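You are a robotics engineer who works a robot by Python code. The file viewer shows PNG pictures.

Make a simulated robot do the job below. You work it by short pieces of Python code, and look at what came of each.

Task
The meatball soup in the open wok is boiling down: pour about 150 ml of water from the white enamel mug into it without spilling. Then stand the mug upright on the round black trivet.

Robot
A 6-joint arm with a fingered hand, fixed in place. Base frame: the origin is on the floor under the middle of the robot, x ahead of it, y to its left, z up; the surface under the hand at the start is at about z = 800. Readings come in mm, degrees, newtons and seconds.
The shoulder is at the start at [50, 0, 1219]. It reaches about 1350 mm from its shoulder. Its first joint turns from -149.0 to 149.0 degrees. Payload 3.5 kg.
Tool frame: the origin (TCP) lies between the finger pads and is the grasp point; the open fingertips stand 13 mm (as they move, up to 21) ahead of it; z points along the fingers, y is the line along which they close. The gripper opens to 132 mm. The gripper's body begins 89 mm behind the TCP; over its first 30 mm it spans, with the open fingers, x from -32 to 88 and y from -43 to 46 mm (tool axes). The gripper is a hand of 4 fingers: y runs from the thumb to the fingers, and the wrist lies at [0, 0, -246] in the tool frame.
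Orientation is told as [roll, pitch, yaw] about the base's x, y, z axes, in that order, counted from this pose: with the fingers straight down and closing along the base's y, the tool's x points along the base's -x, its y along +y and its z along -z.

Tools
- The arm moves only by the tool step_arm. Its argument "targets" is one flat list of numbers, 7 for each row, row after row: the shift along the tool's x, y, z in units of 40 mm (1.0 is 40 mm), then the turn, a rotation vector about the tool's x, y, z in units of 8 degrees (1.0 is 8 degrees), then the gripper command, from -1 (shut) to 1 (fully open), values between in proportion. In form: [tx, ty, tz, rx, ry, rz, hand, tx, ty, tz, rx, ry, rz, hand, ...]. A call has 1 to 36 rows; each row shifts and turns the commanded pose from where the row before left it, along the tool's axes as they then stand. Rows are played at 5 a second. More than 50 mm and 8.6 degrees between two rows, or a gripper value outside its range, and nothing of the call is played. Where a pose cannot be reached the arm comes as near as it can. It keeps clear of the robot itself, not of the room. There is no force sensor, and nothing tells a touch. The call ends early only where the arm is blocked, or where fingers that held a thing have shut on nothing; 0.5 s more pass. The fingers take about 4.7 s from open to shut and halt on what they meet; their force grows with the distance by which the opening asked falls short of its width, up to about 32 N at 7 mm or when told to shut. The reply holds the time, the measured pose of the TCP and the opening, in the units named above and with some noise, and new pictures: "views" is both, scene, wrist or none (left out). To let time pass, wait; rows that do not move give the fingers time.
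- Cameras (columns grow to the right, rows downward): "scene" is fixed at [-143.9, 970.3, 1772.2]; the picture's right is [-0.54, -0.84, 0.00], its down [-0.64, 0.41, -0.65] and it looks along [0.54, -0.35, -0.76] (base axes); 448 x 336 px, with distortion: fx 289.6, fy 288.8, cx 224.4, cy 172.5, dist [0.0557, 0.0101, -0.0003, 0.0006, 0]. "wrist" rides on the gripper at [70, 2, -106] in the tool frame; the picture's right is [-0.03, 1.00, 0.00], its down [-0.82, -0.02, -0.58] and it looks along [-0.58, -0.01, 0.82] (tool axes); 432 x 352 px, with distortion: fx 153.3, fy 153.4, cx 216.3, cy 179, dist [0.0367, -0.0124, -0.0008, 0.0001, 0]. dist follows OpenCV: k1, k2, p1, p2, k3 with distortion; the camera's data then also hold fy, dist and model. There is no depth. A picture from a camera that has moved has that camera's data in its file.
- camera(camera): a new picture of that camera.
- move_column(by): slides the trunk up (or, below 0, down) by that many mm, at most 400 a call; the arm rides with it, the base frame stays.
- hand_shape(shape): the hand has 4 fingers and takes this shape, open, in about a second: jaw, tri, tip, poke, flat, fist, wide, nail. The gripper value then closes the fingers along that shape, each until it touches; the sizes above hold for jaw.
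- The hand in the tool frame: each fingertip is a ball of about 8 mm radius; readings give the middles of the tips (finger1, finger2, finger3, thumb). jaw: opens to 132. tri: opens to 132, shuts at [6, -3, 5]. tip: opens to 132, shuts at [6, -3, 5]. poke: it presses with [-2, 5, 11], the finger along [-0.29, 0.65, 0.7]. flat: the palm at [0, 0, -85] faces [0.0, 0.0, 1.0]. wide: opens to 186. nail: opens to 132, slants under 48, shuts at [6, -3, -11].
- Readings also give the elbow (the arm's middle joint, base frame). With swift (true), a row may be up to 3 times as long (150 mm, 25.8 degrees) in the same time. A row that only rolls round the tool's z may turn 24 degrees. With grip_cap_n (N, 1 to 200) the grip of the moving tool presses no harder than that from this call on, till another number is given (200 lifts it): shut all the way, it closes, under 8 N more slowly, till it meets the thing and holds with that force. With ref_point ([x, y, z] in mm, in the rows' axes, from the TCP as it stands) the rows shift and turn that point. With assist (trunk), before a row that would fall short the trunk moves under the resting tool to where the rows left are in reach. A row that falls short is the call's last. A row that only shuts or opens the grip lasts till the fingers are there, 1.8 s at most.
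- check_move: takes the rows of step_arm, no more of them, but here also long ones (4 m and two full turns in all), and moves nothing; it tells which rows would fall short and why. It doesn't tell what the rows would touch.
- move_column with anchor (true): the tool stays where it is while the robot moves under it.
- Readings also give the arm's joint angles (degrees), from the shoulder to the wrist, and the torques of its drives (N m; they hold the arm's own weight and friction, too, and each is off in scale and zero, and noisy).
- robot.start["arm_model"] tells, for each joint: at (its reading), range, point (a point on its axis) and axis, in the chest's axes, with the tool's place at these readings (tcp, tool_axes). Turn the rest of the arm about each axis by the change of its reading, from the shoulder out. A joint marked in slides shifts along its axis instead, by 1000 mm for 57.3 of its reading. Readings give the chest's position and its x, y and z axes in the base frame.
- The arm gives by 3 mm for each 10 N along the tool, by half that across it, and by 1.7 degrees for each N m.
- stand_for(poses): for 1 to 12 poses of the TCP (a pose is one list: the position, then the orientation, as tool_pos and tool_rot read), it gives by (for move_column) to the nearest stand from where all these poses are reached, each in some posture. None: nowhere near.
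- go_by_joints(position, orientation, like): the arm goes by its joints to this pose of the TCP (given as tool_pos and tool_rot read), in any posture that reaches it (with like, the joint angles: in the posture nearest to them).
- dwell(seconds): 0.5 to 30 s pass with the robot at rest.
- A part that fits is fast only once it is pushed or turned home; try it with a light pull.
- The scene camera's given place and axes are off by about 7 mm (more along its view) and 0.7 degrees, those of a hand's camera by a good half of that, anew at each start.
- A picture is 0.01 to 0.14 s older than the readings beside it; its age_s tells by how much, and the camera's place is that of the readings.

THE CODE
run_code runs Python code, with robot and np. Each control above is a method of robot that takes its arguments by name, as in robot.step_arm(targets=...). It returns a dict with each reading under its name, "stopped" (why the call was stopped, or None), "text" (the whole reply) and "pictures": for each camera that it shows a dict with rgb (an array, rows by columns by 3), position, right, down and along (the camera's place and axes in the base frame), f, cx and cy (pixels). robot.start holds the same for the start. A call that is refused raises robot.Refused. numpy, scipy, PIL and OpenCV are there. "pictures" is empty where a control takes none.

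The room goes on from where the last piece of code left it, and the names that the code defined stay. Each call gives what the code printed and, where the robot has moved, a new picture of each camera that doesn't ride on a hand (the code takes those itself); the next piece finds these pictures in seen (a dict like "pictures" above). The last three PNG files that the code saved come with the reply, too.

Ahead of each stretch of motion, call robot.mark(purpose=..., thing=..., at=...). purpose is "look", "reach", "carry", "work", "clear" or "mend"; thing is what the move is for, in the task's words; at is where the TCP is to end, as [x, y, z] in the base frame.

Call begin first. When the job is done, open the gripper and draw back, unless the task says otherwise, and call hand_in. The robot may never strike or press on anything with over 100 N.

Request:
begin()

```text
The code runs in /workdir/runs/start0.
t: 0.0
tool_pos: [964.6, 22.7, 972.2]
tool_rot: [0.0, 0.0, 0.0]
width: 131.8
shape: jaw
fingertips: [[17.6, 74.4, 5.0], [-17.5, 73.8, 5.5], [-18.3, -74.2, 5.5], [17.8, -74.0, 5.4]]
joint angles: [-1.4, 0.0, 10.9, 14.0, 0.0, -90.0, -88.6]
joint torques: [-0.07, -0.06, -0.18, -0.06, -0.04, -0.05, 0.03]
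elbow: [865.8, 19.7, 1220.2]
trunk travel left (down, up): [-884.0, 86.0]
chest position: [-0.7, 0.1, 1218.6]
chest axes: [[1.0, 0.0, 0.0], [0.0, 1.0, 0.0], [0.0, 0.0, 1.0]]
at 0 s; pictures: scene
```

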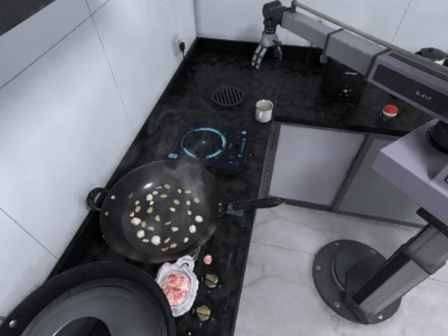

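```python
from PIL import Image
import cv2, json
s=robot.start
for k,v in s.items():
    if k not in('pictures',): print(k, v)
p=s['pictures']['scene']
print({k:v for k,v in p.items() if k!='rgb'})
def save(p,name,sc=3,box=None):
    im=Image.fromarray(p['rgb'] if isinstance(p,dict) else p)
    if box: im=im.crop(box)
    im.resize((int(im.width*sc),int(im.height*sc)),Image.LANCZOS).save(name)
save(p,'scene.png')
w=robot.camera(camera='wrist')
print({k:v for k,v in w['pictures']['wrist'].items() if k!='rgb'})
save(w['pictures']['wrist'],'wrist.png')
```

```text
stopped None
text t: 0.0
tool_pos: [964.6, 22.7, 972.2]
tool_rot: [0.0, 0.0, 0.0]
width: 131.8
shape: jaw
fingertips: [[17.6, 74.4, 5.0], [-17.5, 73.8, 5.5], [-18.3, -74.2, 5.5], [17.8, -74.0, 5.4]]
joint angles: [-1.4, 0.0, 10.9, 14.0, 0.0, -90.0, -88.6]
joint torques: [-0.07, -0.06, -0.18, -0.06, -0.04, -0.05, 0.03]
elbow: [865.8, 19.7, 1220.2]
trunk travel left (down, up): [-884.0, 86.0]
chest position: [-0.7, 0.1, 1218.6]
chest axes: [[1.0, 0.0, 0.0], [0.0, 1.0, 0.0], [0.0, 0.0, 1.0]]
t 0.0
tool_pos [964.6, 22.7, 972.2]
tool_rot [0.0, 0.0, 0.0]
width 131.8
shape jaw
fingertips [[17.6, 74.4, 5.0], [-17.5, 73.8, 5.5], [-18.3, -74.2, 5.5], [17.8, -74.0, 5.4]]
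joint angles [-1.4, 0.0, 10.9, 14.0, 0.0, -90.0, -88.6]
joint torques [-0.07, -0.06, -0.18, -0.06, -0.04, -0.05, 0.03]
elbow [865.8, 19.7, 1220.2]
trunk travel left (down, up) [-884.0, 86.0]
chest position [-0.7, 0.1, 1218.6]
chest axes [[1.0, 0.0, 0.0], [0.0, 1.0, 0.0], [0.0, 0.0, 1.0]]
arm_model {'at': [-1.41, 0.0, 10.94, 14.0, -0.01, -90.0, -88.6], 'range': [[-147.0, 147.0], [0.0, 0.0], [0.0, 18.0], [0.0, 18.0], [-164.0, 164.0], [-115.0, 115.0], [-172.0, 172.0]], 'point': [[50.0, 0.0, -110.0], [50.0, 0.0, 0.0], [600.7, 13.5, 0.0], [865.1, 20.0, 0.0], [865.1, 20.0, 0.0], [965.0, 22.5, 0.0], [965.0, 22.5, -65.0]], 'axis': [[0.0, 0.0, -1.0], [0.0, 0.0, 0.0], [0.9997, 0.0245, 0.0], [0.9997, 0.0245, 0.0], [0.9997, 0.0245, 0.0], [0.0245, -0.9997, 0.0001], [0.0, -0.0001, -1.0]], 'slides': [False, False, True, True, False, False, False], 'tcp': [965.0, 22.4, -246.3], 'tool_axes': [[-1.0, 0.0, 0.0], [0.0, 1.0, -0.0001], [0.0, -0.0001, -1.0]]}
{'position': array([-143.9,  970.3, 1772.2]), 'right': array([-0.542 , -0.8404,  0.    ]), 'down': array([-0.6419,  0.414 , -0.6454]), 'along': array([ 0.5424, -0.3498, -0.7639]), 'f': 289.6, 'cx': 224.4, 'cy': 172.5, 'fy': 288.8, 'dist': array([ 0.0557,  0.0101, -0.0003,  0.0006,  0.    ]), 'model': 'radial', 'age_s': 0.066}
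{'position': array([ 896.3,   24.5, 1080.9]), 'right': array([ 2.480e-02,  9.997e-01, -7.000e-04]), 'down': array([ 0.8165, -0.0198,  0.5771]), 'along': array([ 0.5769, -0.0149, -0.8167]), 'f': 153.3, 'cx': 216.3, 'cy': 179.0, 'fy': 153.4, 'dist': array([ 0.0367, -0.0124, -0.0008,  0.0001,  0.    ]), 'model': 'radial', 'age_s': 0.022}
at 0 s; pictures: scene.png, wrist.png
```

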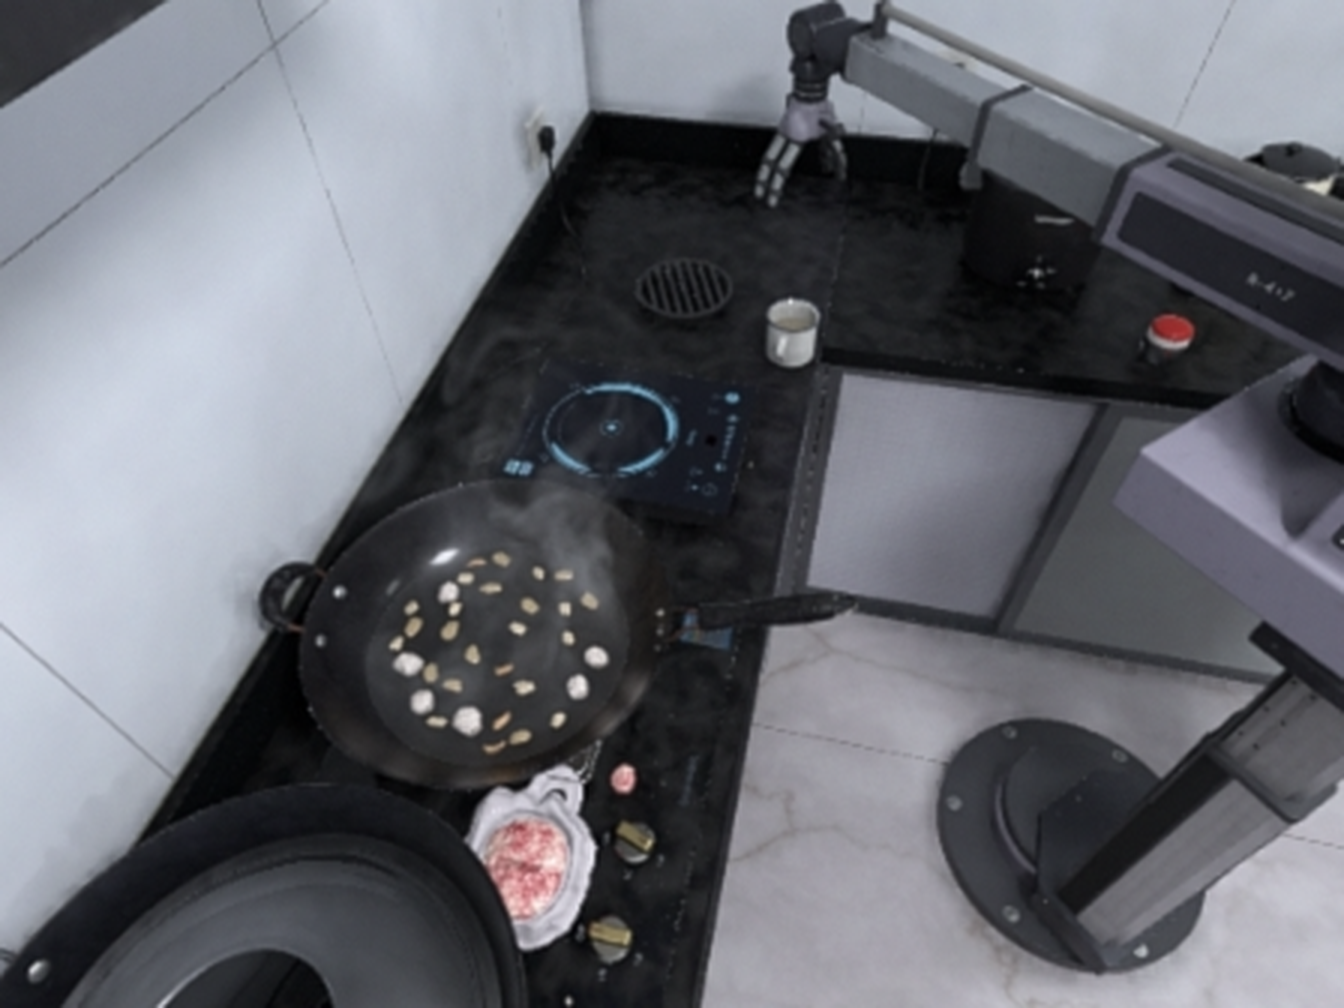

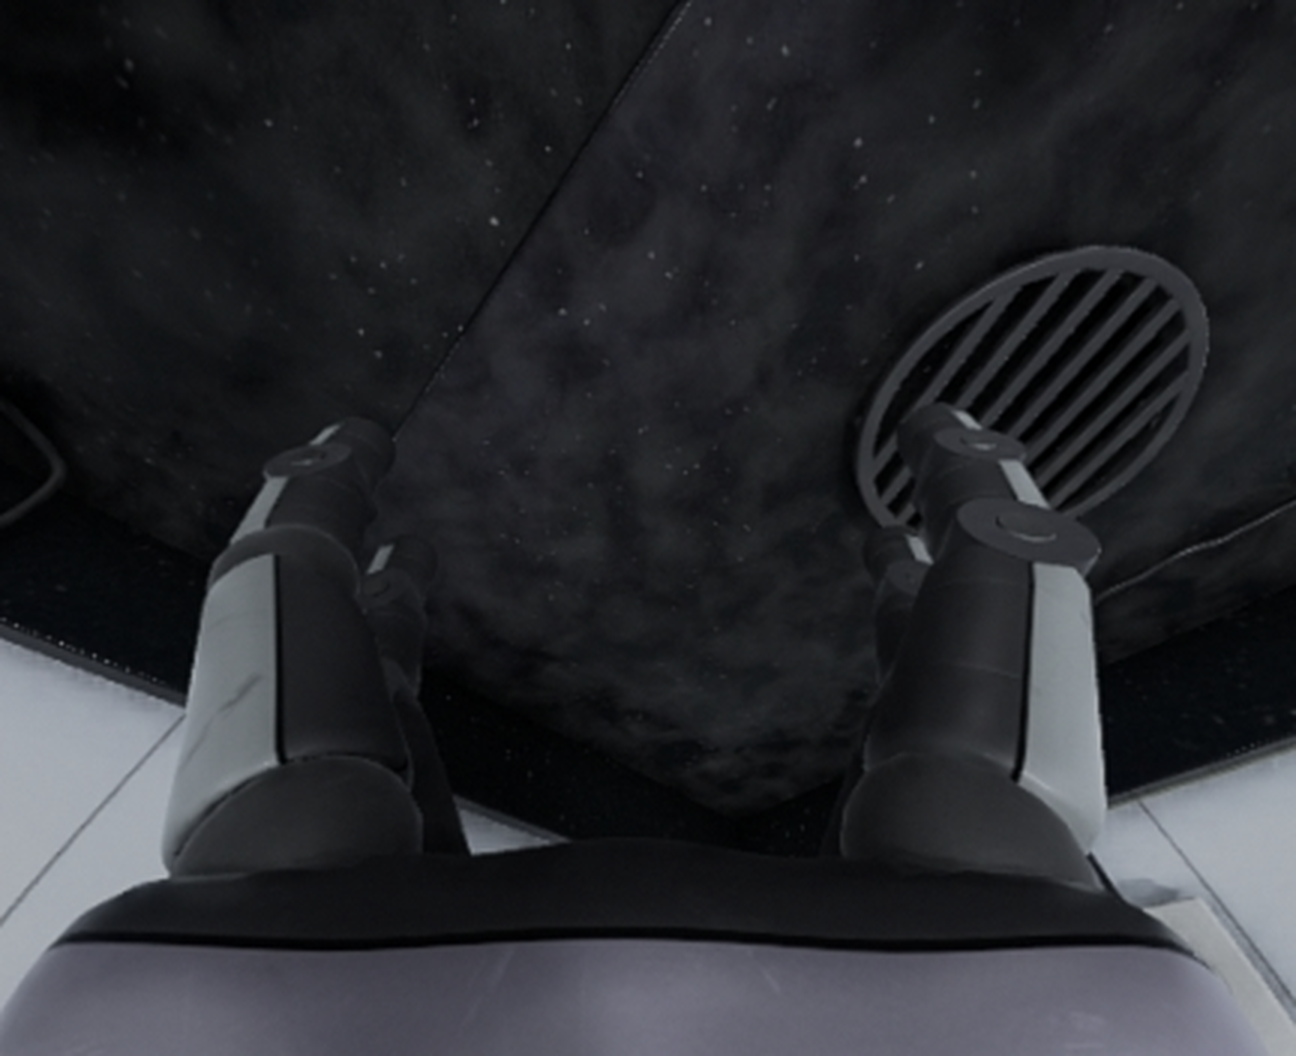

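```python
from scipy.spatial.transform import Rotation as Rot
def grab(cam,n=1):
    ps=[robot.camera(camera=cam)['pictures'][cam] for _ in range(n)]
    p=dict(ps[-1]); p['rgb']=np.mean([q['rgb'].astype(float) for q in ps],0).round().astype(np.uint8)
    for k in ('position','right','down','along'):
        p[k]=np.mean([q[k] for q in ps],0)
    return p
def K(p): return np.array([[p['f'],0,p['cx']],[0,p['fy'],p['cy']],[0,0,1]])
def ray(p,u,v):
    x,y=cv2.undistortPoints(np.array([[[u,v]]],float),K(p),np.array(p['dist'],float))[0,0]
    d=x*p['right']+y*p['down']+p['along']; return d/np.linalg.norm(d)
def onz(p,u,v,z):
    d=ray(p,u,v); return p['position']+d*(z-p['position'][2])/d[2]
def proj(p,P):
    P=np.atleast_2d(P)-p['position']
    c=np.stack([P@p['right'],P@p['down'],P@p['along']],1)
    return cv2.projectPoints(c,np.zeros(3),np.zeros(3),K(p),np.array(p['dist'],float))[0][:,0]
S0=grab('scene',12); W0=grab('wrist',6)
r=robot.camera(camera='scene'); print(r['text'])
save(S0,'mug.png',16,(240,85,290,135))
g=(255*(S0['rgb']/255.)**0.55).astype(np.uint8)
save(g,'sceneg.png',3)
save(g,'trivet.png',12,(195,70,295,130))
for n,(u,v),z in [('mugbase',(263.5,116.5),800),('trivet',(227.7,95.5),810),('wok',(160,210),950),('wok',(165,220),880)]:
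    print(n,onz(S0,u,v,z))
print(onz(W0,345,133,810))
```

```text
taken
mugbase [758.8467496 144.6254041 800.       ]
trivet [1003.65234999  208.37123977  810.        ]
wok [418.30703799 863.64779528 950.        ]
wok [418.26611159 857.31406354 880.        ]
[994.63754426 247.65820121 810.        ]
at 0 s; pictures: mug.png, sceneg.png, trivet.png
```

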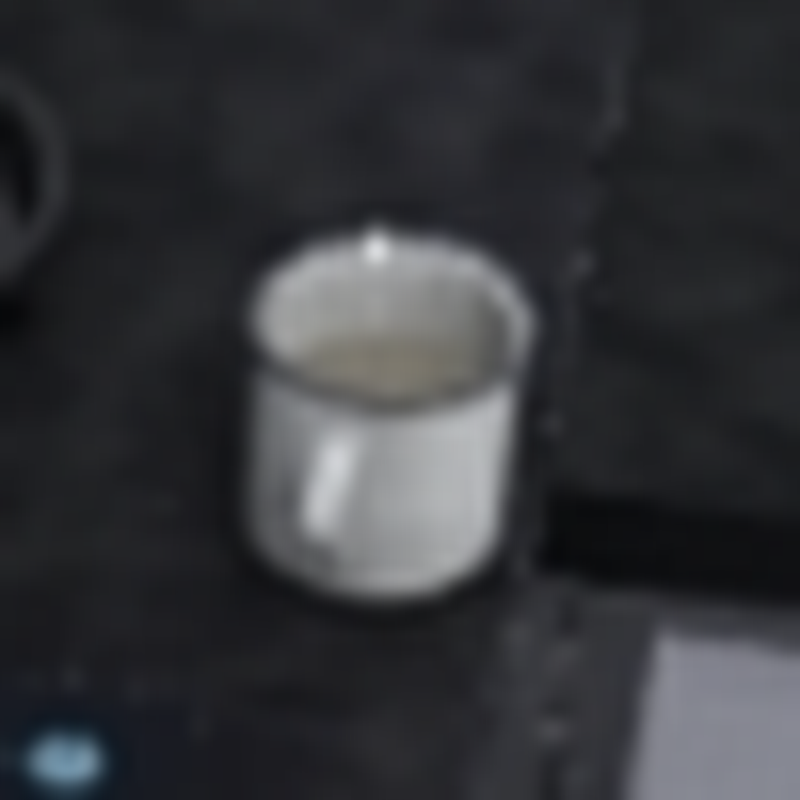

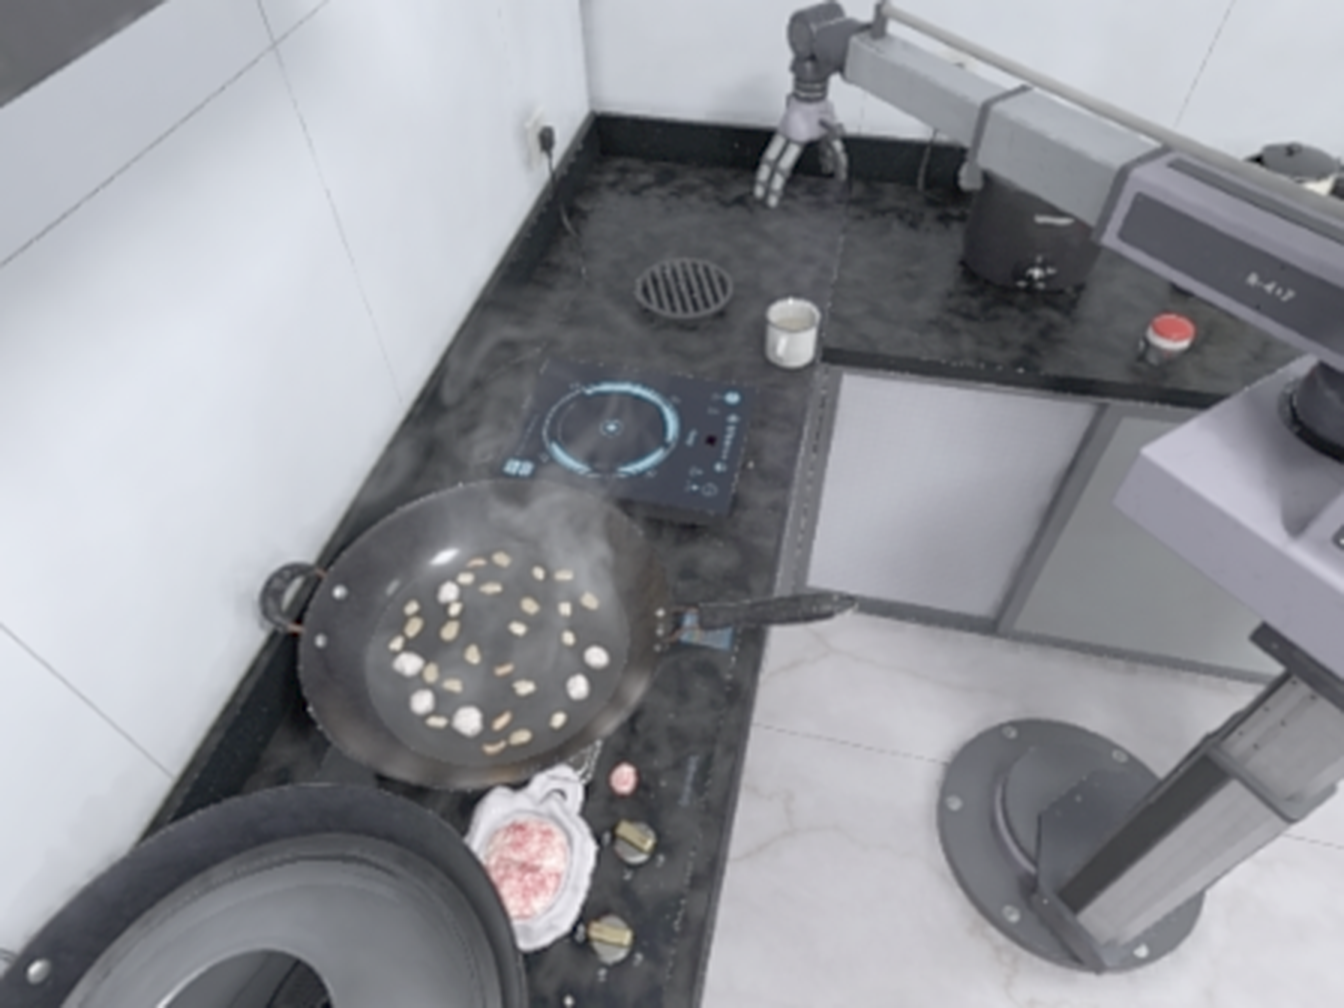

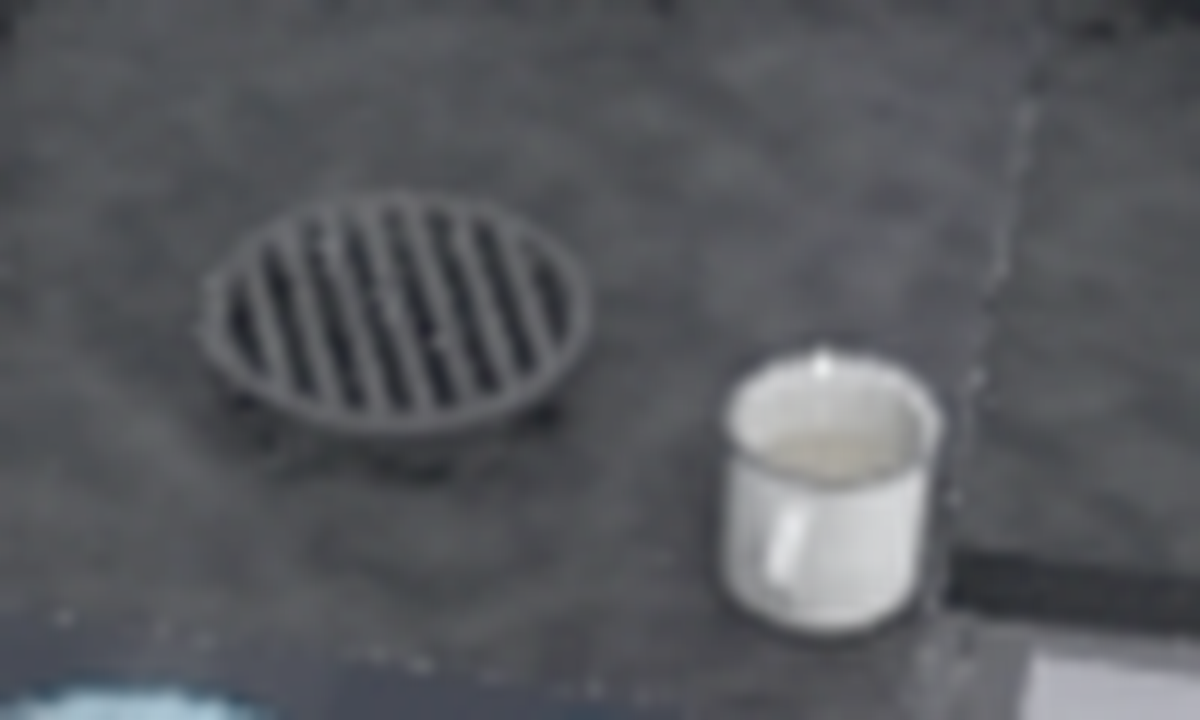

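```python
from PIL import ImageDraw
def gam(p,g=0.55): return (255*(p['rgb']/255.)**g).astype(np.uint8)
def view(p,name,box,sc,pts=None,curves=None,g=None,grid=10):
    a=gam(p,g) if g else p['rgb']
    im=Image.fromarray(a).crop(box); im=im.resize((int(im.width*sc),int(im.height*sc)),Image.BICUBIC)
    d=ImageDraw.Draw(im)
    T=lambda u,v:((u+.5-box[0])*sc,(v+.5-box[1])*sc)
    if grid:
        for u in range((box[0]//grid+1)*grid,box[2],grid):
            x,_=T(u,0); d.line([(x,0),(x,8)],fill=(255,255,0)); d.text((x+2,8),str(u),fill=(255,255,0))
        for v in range((box[1]//grid+1)*grid,box[3],grid):
            _,y=T(0,v); d.line([(0,y),(8,y)],fill=(255,255,0)); d.text((10,y-5),str(v),fill=(255,255,0))
    cols=[(255,0,0),(0,255,0),(0,160,255),(255,0,255),(255,160,0)]
    if pts is not None:
        for u,v in pts:
            x,y=T(u,v); d.ellipse([x-2,y-2,x+2,y+2],fill=(255,0,0))
    for i,c in enumerate(curves or []):
        for u,v in c:
            x,y=T(u,v); d.ellipse([x-1,y-1,x+1,y+1],fill=cols[(i+1)%5])
    im.save(name)
R0=np.diag([-1.,1,-1])
def rpy2R(r): return Rot.from_euler('xyz',r,degrees=True).as_matrix()@R0
def R2rpy(R): return Rot.from_matrix(R@R0.T).as_euler('xyz',degrees=True)
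tips=np.array(s['tool_pos'])+np.array(s['fingertips'])@R0.T
pts=proj(S0,np.vstack([tips,[965,22.5,1218.6],[965,22.5,1218.6-65],[965,22.5,972+89],[865,20,1218.6]]))
view(S0,'a.png',(235,0,315,80),12,pts=pts,g=0.6)
view(W0,'b.png',(275,70,415,190),9,g=0.5)
def circ(c,r,n=90,R=np.eye(3)):
    t=np.linspace(0,2*np.pi,n,endpoint=False); return np.array(c)+np.stack([r*np.cos(t),r*np.sin(t),0*t],1)@R.T
view(S0,'c.png',(295,220,425,336),9,pts=proj(S0,[0,0,0]),curves=[proj(S0,circ([0,0,15],250))],g=0.6)
```

```text
at 0 s; pictures: a.png, b.png, c.png
```

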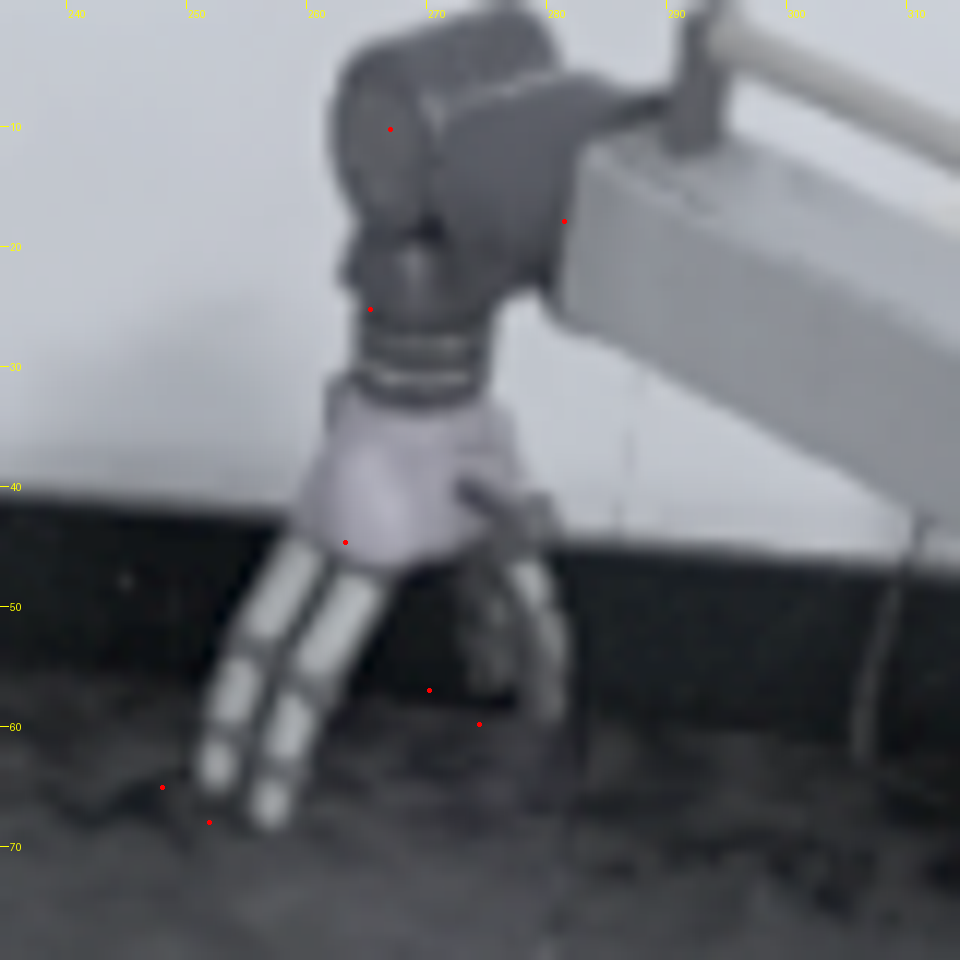

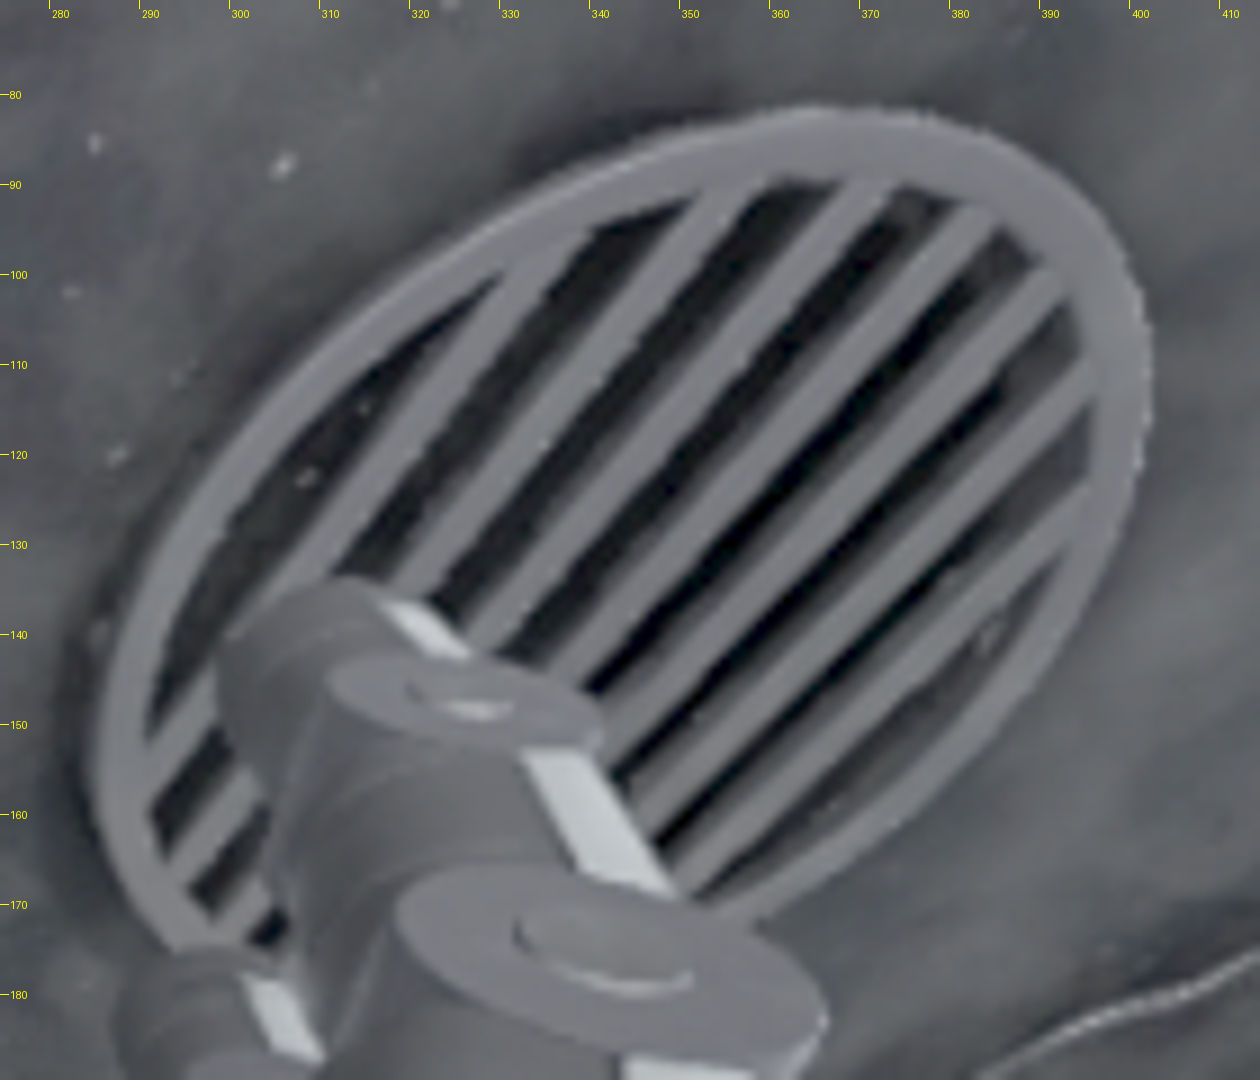

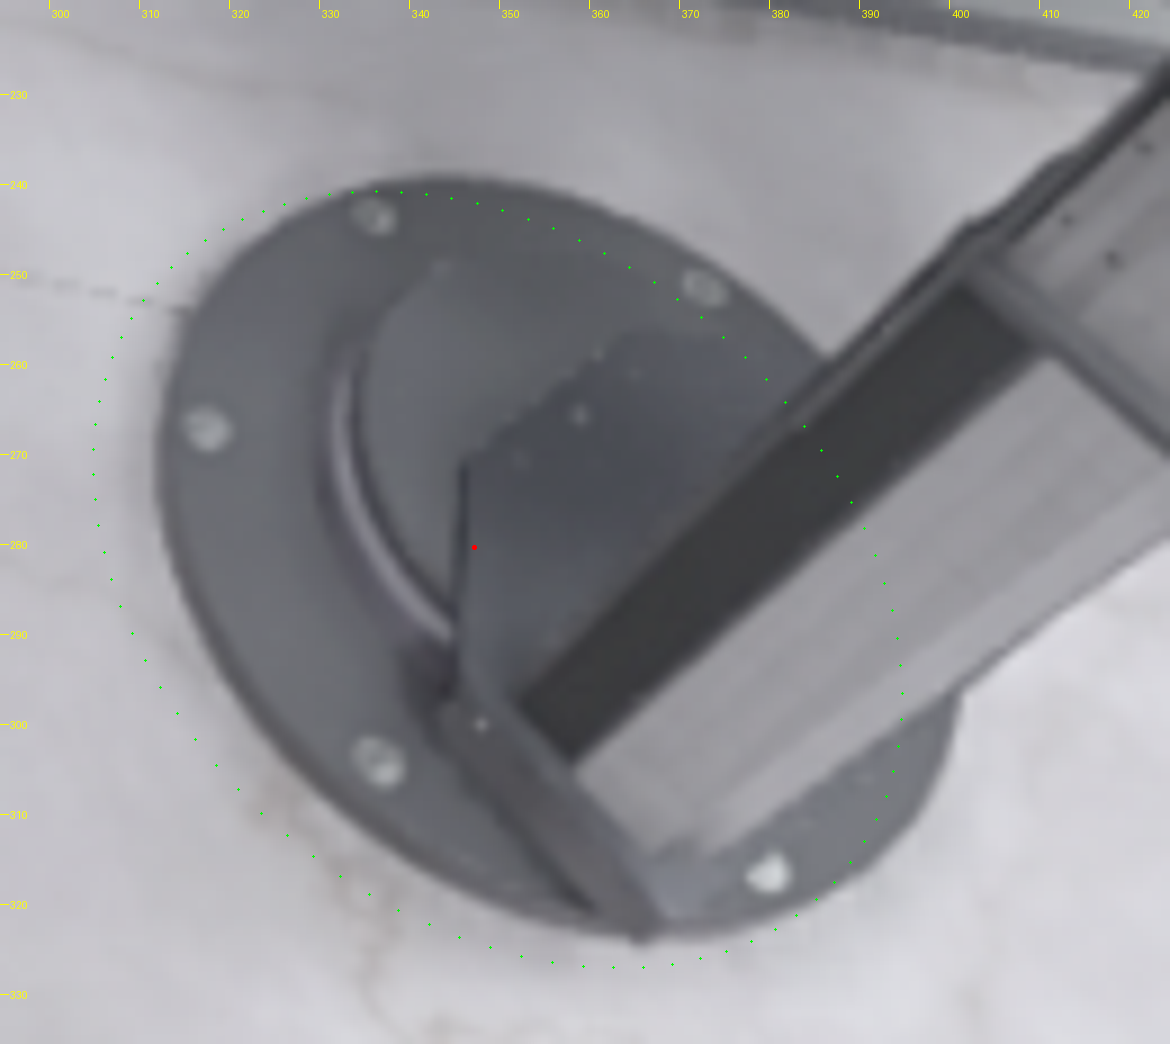

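```python
from scipy.optimize import least_squares
def adj(p,x):
    q=dict(p); Rr=Rot.from_rotvec(np.radians(x[3:6])).as_matrix()
    q['position']=p['position']+x[:3]
    for k in('right','down','along'): q[k]=Rr@p[k]
    return q
obs_t=np.array([[257.0,67.0],[252.7,64.0],[275.3,55.8],[279.6,58.3],[271.8,8.5]])
P_t=np.vstack([tips,[965,22.5,1218.6]])
bolts=np.array([(372.7,251.4),(336.2,243.5),(317.6,267.2),(336.6,304.1),(379.9,316.5)])
print([onz(S0,*b,20).round() for b in bolts])
tw=np.array([(95,760),(110,650),(170,520),(260,400),(400,285),(560,190),(700,130),(830,107),(960,122),(1080,190),(1140,290),(1152,400),(1130,520),(1070,650),(970,770),(860,860),(770,915),(110,850),(165,940)])/9-.5+[275,70]
ts=np.array([(200,325),(230,255),(300,208),(400,190),(500,203),(570,250),(593,310),(560,370),(480,420),(390,436),(290,420),(225,375)])/12-.5+[195,70]
def cres(p,px,c,r):
    Q=np.array([onz(p,u,v,c[2]) for u,v in px]); d=Q-c; d[:,2]=0
    n=np.linalg.norm(d,axis=1); C=c+d/n[:,None]*r
    T=np.cross([0,0,1],d/n[:,None]); a=proj(p,C); b=proj(p,C+T*.1)-a; b/=np.linalg.norm(b,axis=1)[:,None]
    e=px-a; return e[:,0]*b[:,1]-e[:,1]*b[:,0]
def f(x):
    q=adj(S0,x[:6]); w=adj(W0,x[6:12])
    rb,ab,zb=x[12:15]; c=x[15:18]; rt=x[18]
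    an=np.radians(ab+60*np.arange(5)); B=np.stack([rb*np.cos(an),rb*np.sin(an),zb+0*an],1)
    return np.concatenate([(proj(q,P_t)-obs_t).ravel()/.6,(proj(q,B)-bolts).ravel()/.3,cres(q,ts,c,rt)/.5,cres(w,tw,c,rt)/.5,x[:3]/7,x[3:6]/.7,x[6:9]/3,x[9:12]/.4,[(zb-22)/10]])
o=least_squares(f,np.r_[np.zeros(12),220,-60,20,985,230,825,85]); print(o.x.round(2),o.cost)
cov=np.linalg.inv(o.jac.T@o.jac); print(np.sqrt(np.diag(cov)).round(1))
xS=o.x[:6]; S=adj(S0,xS)
view(S0,'a.png',(248,92,280,128),30,grid=2)
view(S0,'b.png',(80,145,295,275),6,g=0.5)
tw_=np.array(s['fingertips'])
view(W0,'c.png',(80,120,350,220),5,g=0.5,pts=proj(W0,tips))
```

```text
[array([  40., -265.,   20.]), array([ 198., -114.,   20.]), array([148., 101.,  20.]), array([-61., 165.,  20.]), array([-226.,   15.,   20.])]
[ 4.60000e-01  7.17000e+00  5.45000e+00  9.60000e-01 -3.20000e-01
  2.40000e-01  1.20000e-01 -3.60000e-01  6.80000e-01 -3.80000e-01
  6.00000e-02 -2.00000e-02  2.17760e+02 -7.66500e+01  3.24600e+01
  1.01042e+03  2.39190e+02  8.13810e+02  9.19600e+01] 16.168192255022753
[6.3 5.6 4.1 0.2 0.2 0.2 2.5 2.6 2.5 0.3 0.3 0.4 1.3 0.3 8.4 3.1 2.3 2.8
 0.8]
at 0 s; pictures: a.png, b.png, c.png
```

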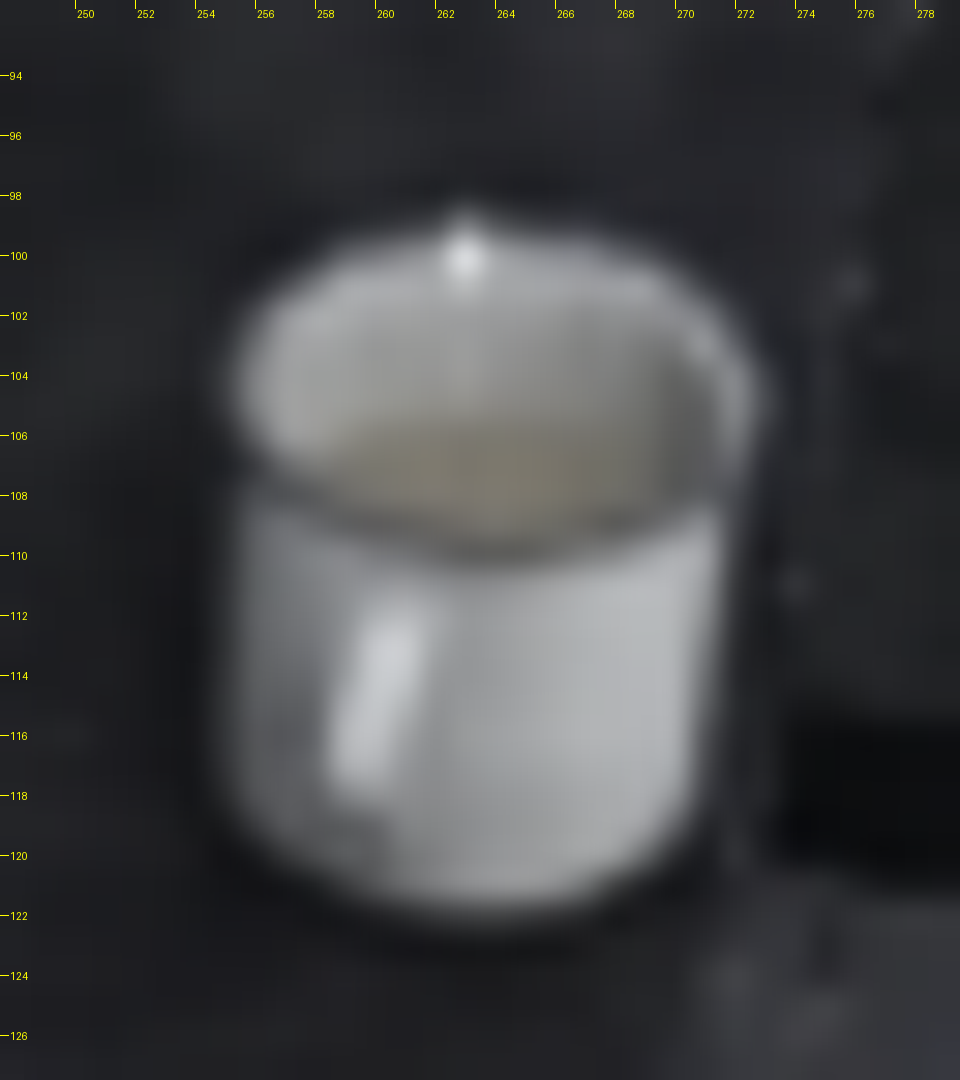

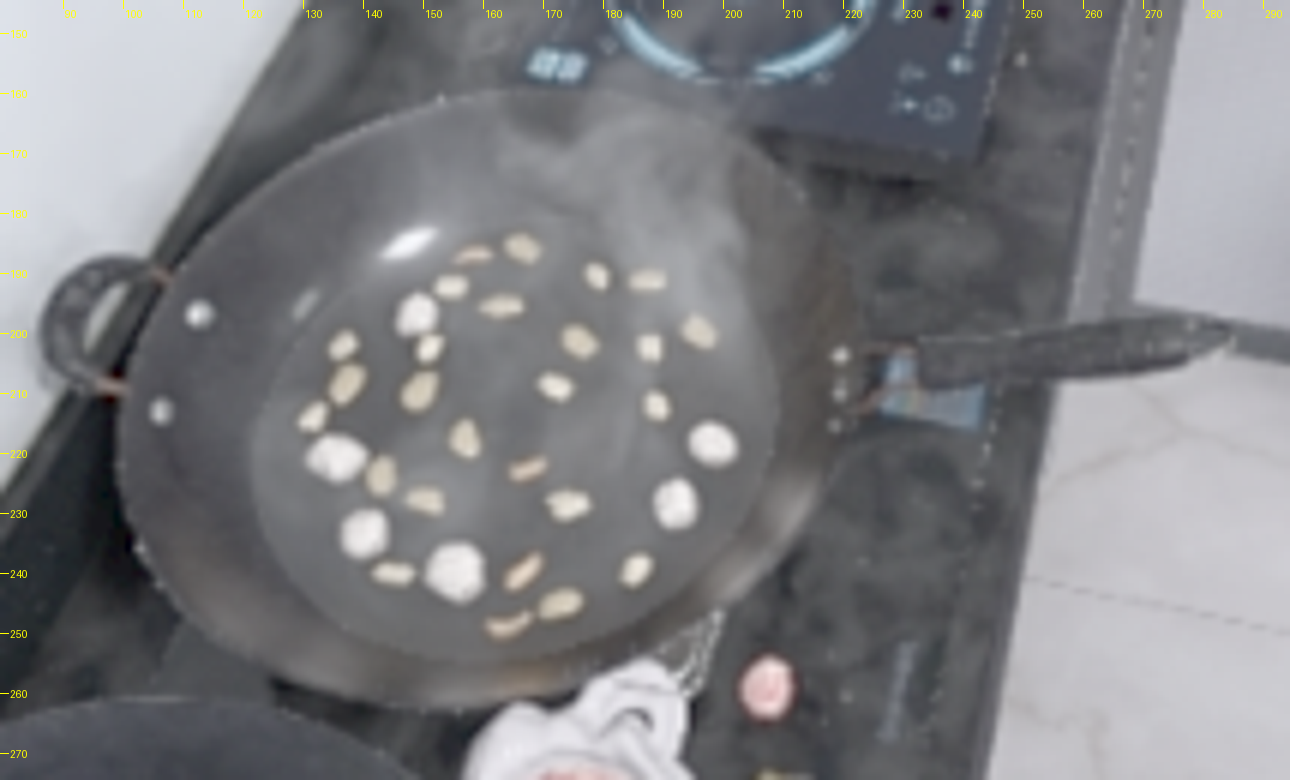

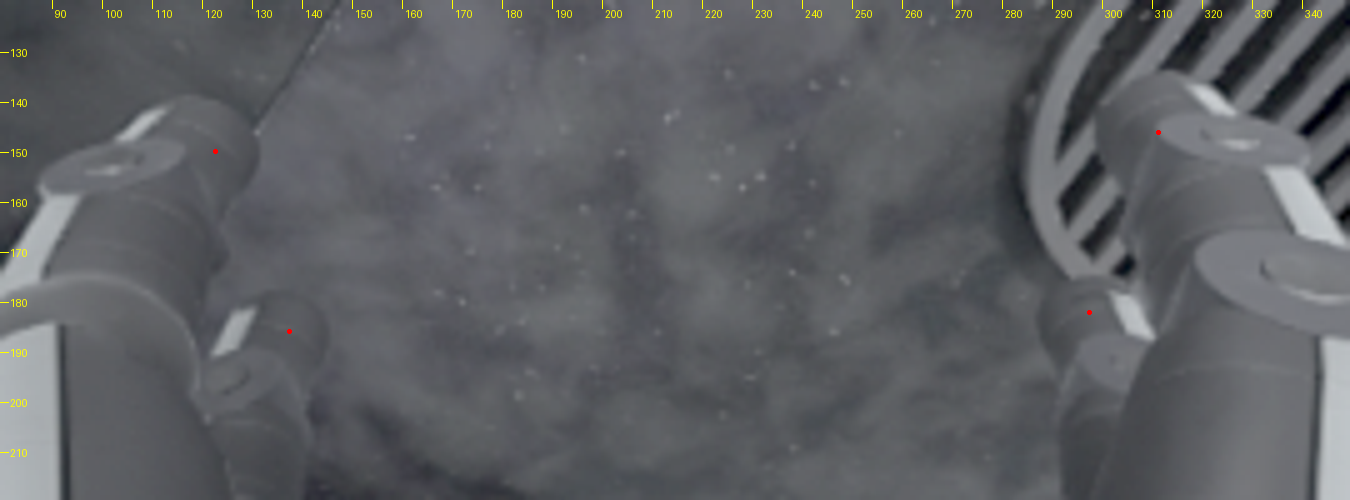

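```python
rim=np.array([(232,385),(270,300),(350,248),(500,232),(620,245),(710,300),(762,400),(720,500),(620,550),(500,570),(380,545),(270,480)])/30-.5+[248,92]
bot=np.array([(225,800),(290,865),(380,905),(480,918),(580,900),(660,850),(695,780)])/30-.5+[248,92]
def f(x): return np.r_[cres(S,rim,np.array([x[0],x[1],x[2]]),x[3]),cres(S,bot,np.array([x[0],x[1],802]),x[4])]
o=least_squares(f,[770,160,880,44,40]); print('mug',o.x.round(1),o.cost)
for z in (850,860,870): 
    h=onz(S,260.6,113,z); print('handle',z,h.round(),np.degrees(np.arctan2(*(h-o.x[:3])[1::-1])),np.linalg.norm((h-o.x[:3])[:2]))
for z in (830,840,850): 
    h=onz(S,259.5,117,z); print('handle2',z,h.round(),np.degrees(np.arctan2(*(h-o.x[:3])[1::-1])),np.linalg.norm((h-o.x[:3])[:2]))
for z in (835,840,845,850,855): 
    h=onz(S,263.7,105.5,z); print('water',z,np.linalg.norm((h-o.x[:3])[:2]))
wr=np.array([(115,450),(135,340),(200,240),(300,155),(440,100),(560,87),(680,105),(770,160),(830,250),(855,340),(830,470),(760,570),(660,650),(450,710),(300,685),(190,620),(140,548)])/6-.5+[80,145]
ws=np.array([(250,460),(275,360),(340,290),(780,410),(750,510),(680,590),(580,645),(480,660),(370,635),(285,565)])/6-.5+[80,145]
for z in (900,930,960,990):
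    f=lambda x: np.r_[cres(S,wr,np.array([x[0],x[1],z]),x[2]),cres(S,ws,np.array([x[0],x[1],x[3]]),x[4])]
    q=least_squares(f,[420,860,220,z-60,160]); print('wok',z,q.x.round(),q.cost, 'handle tip',onz(S,285,200,z+50).round())
for n,u,v,z in [('counter inner corner',274,116,800),('edge',248,262,800),('edge',233,335,800),('right edge',400,131,800),('wall corner',199,53,800),('wall foot',150,137,800),('cooker',345,85,800),('cookerL',321,85,800),('jar',385,117,800),('hob1',242,171,850),('hob2',251,127,850),('hob3',181,119,850),('chest',381,150,1110),('chest',372,167,1030)]:
    print(n,onz(S,u,v,z).round())
print(robot.check_move(targets=[0,0,2,0,0,0,1])['text'])
print(robot.check_move(targets=[0,0,7,0,0,0,1])['text'])
```

```text
mug [763.3 181.3 879.3  44.8  41.2] 0.11893028234172306
handle 850 [748. 211. 850.] 116.59290499043904 33.187237374138405
handle 860 [739. 219. 860.] 122.82136004429269 45.14650590763692
handle 870 [729. 227. 870.] 126.416848058049 57.414682935404954
handle2 830 [745. 218. 830.] 115.9070035432551 41.006372238369906
handle2 840 [736. 226. 840.] 121.2968787911249 52.54393994119322
handle2 850 [727. 234. 850.] 124.72700670479949 64.37814722437624
water 835 51.73677599680613
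water 840 45.064181241228056
water 845 38.39235918738005
water 850 31.721797389734594
water 855 25.053502508230807
wok 900 [484. 862. 220. 832. 165.] 4.341686709875159 handle tip [230. 509. 950.]
wok 930 [463. 866. 213. 864. 159.] 4.341686714914821 handle tip [216. 526. 980.]
wok 960 [441. 870. 205. 897. 154.] 4.341686720324167 handle tip [ 203.  543. 1010.]
wok 990 [420. 874. 198. 929. 148.] 4.341686726144811 handle tip [ 189.  560. 1040.]
counter inner corner [738. 127. 800.]
edge [168. 701. 800.]
edge [ 12. 868. 800.]
right edge [ 310. -294.  800.]
wall corner [1525.  132.  800.]
wall foot [949. 733. 800.]
cooker [ 727. -376.  800.]
cookerL [ 804. -267.  800.]
jar [ 418. -324.  800.]
hob1 [486. 506. 850.]
hob2 [690. 312. 850.]
hob3 [930. 565. 850.]
chest [ 142.  229. 1110.]
chest [ 140.  228. 1030.]
would fall short: row 1 (row 1: the arm can't take that pose from this posture; short by 79.0 mm and 0.0 degrees; no clear posture reaches the last pose from here; with assist the robot looks for a place from which the rows are in reach)
fingertips at the last pose, as now bent (base frame): [[947.0, 96.0, 888.0], [983.0, 96.0, 888.0], [983.0, -52.0, 888.0], [947.0, -52.0, 888.0]]
would fall short: row 1 (row 1: the arm can't take that pose from this posture; short by 279.0 mm and 0.0 degrees; no clear posture reaches the last pose from here; with assist the robot looks for a place from which the rows are in reach)
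fingertips at the last pose, as now bent (base frame): [[947.0, 96.0, 688.0], [983.0, 96.0, 688.0], [983.0, -52.0, 688.0], [947.0, -52.0, 688.0]]
at 0 s; pictures: scene
```

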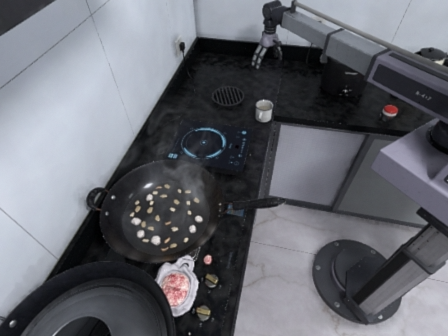

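```python
L=246.3
def rx(a): return Rot.from_euler('x',a,degrees=True).as_matrix()
def ry(a): return Rot.from_euler('y',a,degrees=True).as_matrix()
def rz(a): return Rot.from_euler('z',a,degrees=True).as_matrix()
M=(rz(1.41)@rx(0)@ry(90)@rx(-88.59)).T@R0
def fk(q,zw):
    az,r,a,b,c=q; R=rz(az)@rx(a)@ry(-b)@rx(c)@M
    w=np.array([50+r*np.cos(np.radians(az)),r*np.sin(np.radians(az)),zw]); return w+L*R[:,2],R
def ik(P,R):
    w=P-L*R[:,2]; az=np.degrees(np.arctan2(w[1],w[0]-50)); r=np.hypot(w[0]-50,w[1])
    a,b,c=Rot.from_matrix(rz(-az)@R@M.T).as_euler('XYX',degrees=True)
    return np.array([az,r,a,-b,c]),w[2]
def side(phi,al):
    p,a=np.radians([phi,al]); z=np.array([np.cos(a)*np.cos(p),np.cos(a)*np.sin(p),-np.sin(a)]); x=np.array([np.sin(a)*np.cos(p),np.sin(a)*np.sin(p),np.cos(a)])
    return np.stack([x,np.cross(z,x),z],1)
def rows(start,poses,g):
    P,R=start; out=[]
    g=np.broadcast_to(g,len(poses))
    for (P2,R2),gi in zip(poses,g):
        out.append(np.r_[R.T@(P2-P)/40,np.degrees(Rot.from_matrix(R.T@R2).as_rotvec())/8,gi]); P,R=P2,R2
    out=np.array(out); print('rows',len(out),'max mm',(np.linalg.norm(out[:,:3],axis=1).max()*40).round(1),'max deg',(np.linalg.norm(out[:,3:6],axis=1).max()*8).round(2))
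    return [float(v) for v in out.ravel()]
def ease(n): t=np.arange(1,n+1)/n; return t*t*(3-2*t)
def mj(n): t=np.arange(1,n+1)/n; return t**3*(10-15*t+6*t*t)
ZW=1218.6
cmd=fk([1.41,915.3,0,-90,-88.59],ZW); print(cmd[0])
PHI,AL=82,12
Rg=side(PHI,AL); hd=np.array([np.cos(np.radians(PHI)),np.sin(np.radians(PHI)),0])
Ppre=np.array([763,181,ZW+L*Rg[2,2]])-55*hd
q0,_=ik(*cmd); q1,z1=ik(Ppre,Rg); print(q0,q1,z1,Ppre,Ppre-L*Rg[:,2])
poses=[fk(q0+(q1-q0)*t,ZW) for t in ease(22)]
T=rows(cmd,poses,1); print(robot.check_move(targets=T)['text'])
w=Ppre-L*Rg[:,2]
view(S,'a.png',(280,20,420,130),8,g=.5,curves=[proj(S,circ([727,-376,800],130)),proj(S,circ([727,-376,950],145)),proj(S,circ([w[0],w[1],890],50))])
```

```text
[965.02285662  22.52247462 972.3       ]
[  1.41 915.3    0.   -90.   -88.59] [-9.46800912e+00  6.81094347e+02  7.79961744e+01 -9.14359228e+01
 -3.05280175e-01] 1218.6 [ 755.34547945  126.53525622 1167.39135055] [ 721.81620854 -112.03790282 1218.6       ]
rows 22 max mm 22.1 max deg 8.43
every row is in reach
fingertips at the last pose, as now bent (base frame): [[830.0, 125.0, 1184.0], [829.0, 117.0, 1149.0], [682.0, 138.0, 1149.0], [683.0, 145.0, 1184.0]]
at 0 s; pictures: scene, a.png
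```

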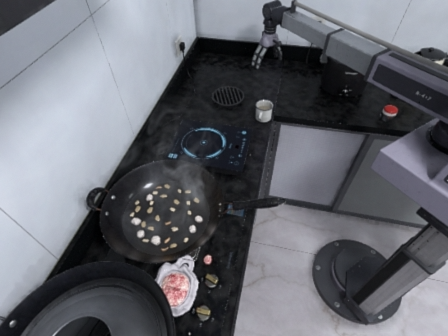

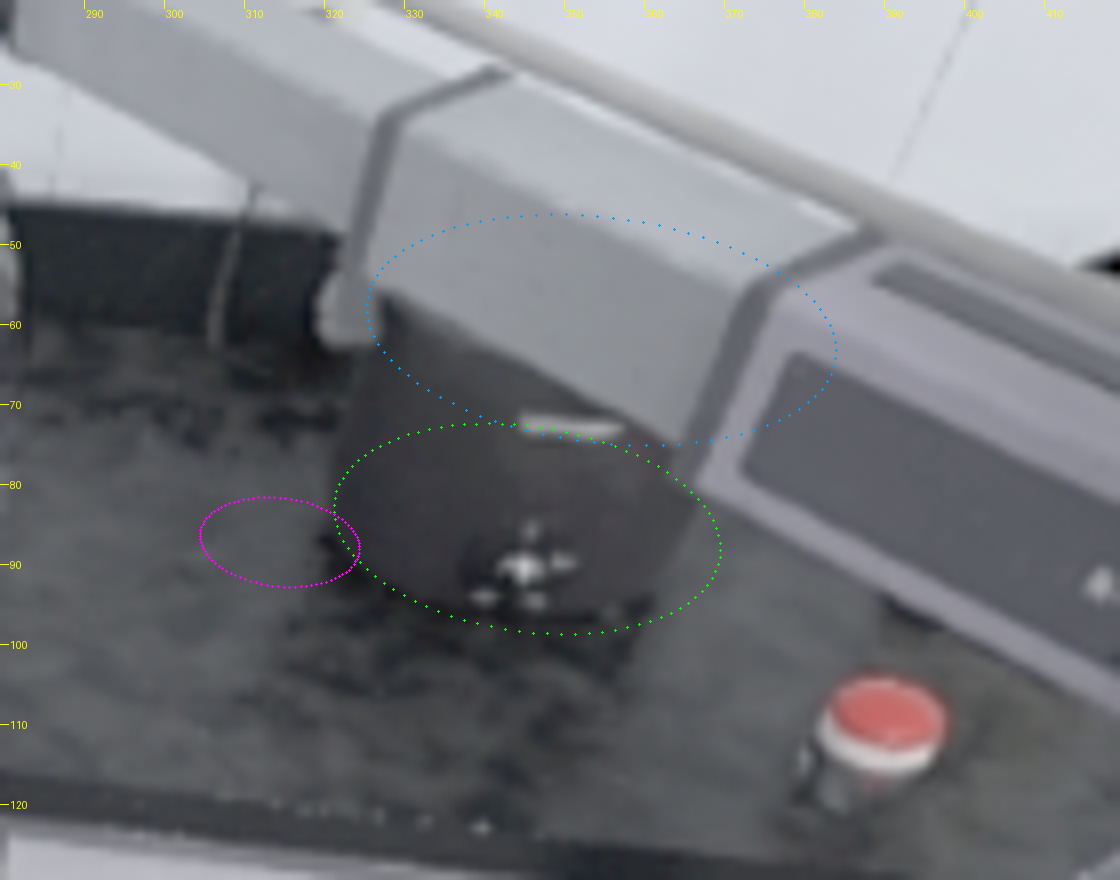

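```python
robot.mark(purpose='reach',thing='white enamel mug',at=[763,181,838])
poses=[fk(q0+(q1-q0)*t,ZW) for t in ease(23)]
r=robot.step_arm(targets=rows(cmd,poses,1)); print(r['text']); cmd=poses[-1]
print(cmd[0],R2rpy(cmd[1]))
r1=r; S1=grab('scene',8); W1=grab('wrist',8)
print({k:v for k,v in W1.items() if k!='rgb'})
save(W1,'w.png',3)
```

```text
rows 23 max mm 21.1 max deg 8.06
t: 5.1
tool_pos: [755.9, 127.0, 1167.7]
tool_rot: [0.5, 78.0, -97.8]
width: 131.8
shape: jaw
fingertips: [[17.6, 74.4, 5.0], [-17.5, 73.8, 5.5], [-18.3, -74.2, 5.5], [17.8, -74.0, 5.4]]
joint angles: [9.5, 0.0, 4.3, 7.2, 78.0, -91.2, -0.4]
joint torques: [0.26, -0.05, -0.14, 0.04, 1.16, -0.12, -0.01]
elbow: [622.4, -95.8, 1221.1]
joints allow a turn about the tool's z of: [170.0, -170.0]
trunk travel left (down, up): [-884.0, 86.0]
chest position: [-0.6, 0.1, 1218.6]
chest axes: [[1.0, 0.0, -0.0001], [0.0, 1.0, 0.0], [0.0001, 0.0, 1.0]]
[ 755.34547945  126.53525622 1167.39135055] [ 2.54444375e-14  7.80000000e+01 -9.80000000e+01]
{'position': array([ 746.4,   36.9, 1259.2]), 'right': array([ 0.9886, -0.1487, -0.0229]), 'down': array([-0.1248, -0.7249, -0.6775]), 'along': array([ 0.0841,  0.6726, -0.7352]), 'f': 153.3, 'cx': 216.3, 'cy': 179.0, 'fy': 153.4, 'dist': array([ 0.0367, -0.0124, -0.0008,  0.0001,  0.    ]), 'model': 'radial', 'age_s': 0.038}
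at 5 s; pictures: scene, w.png
```

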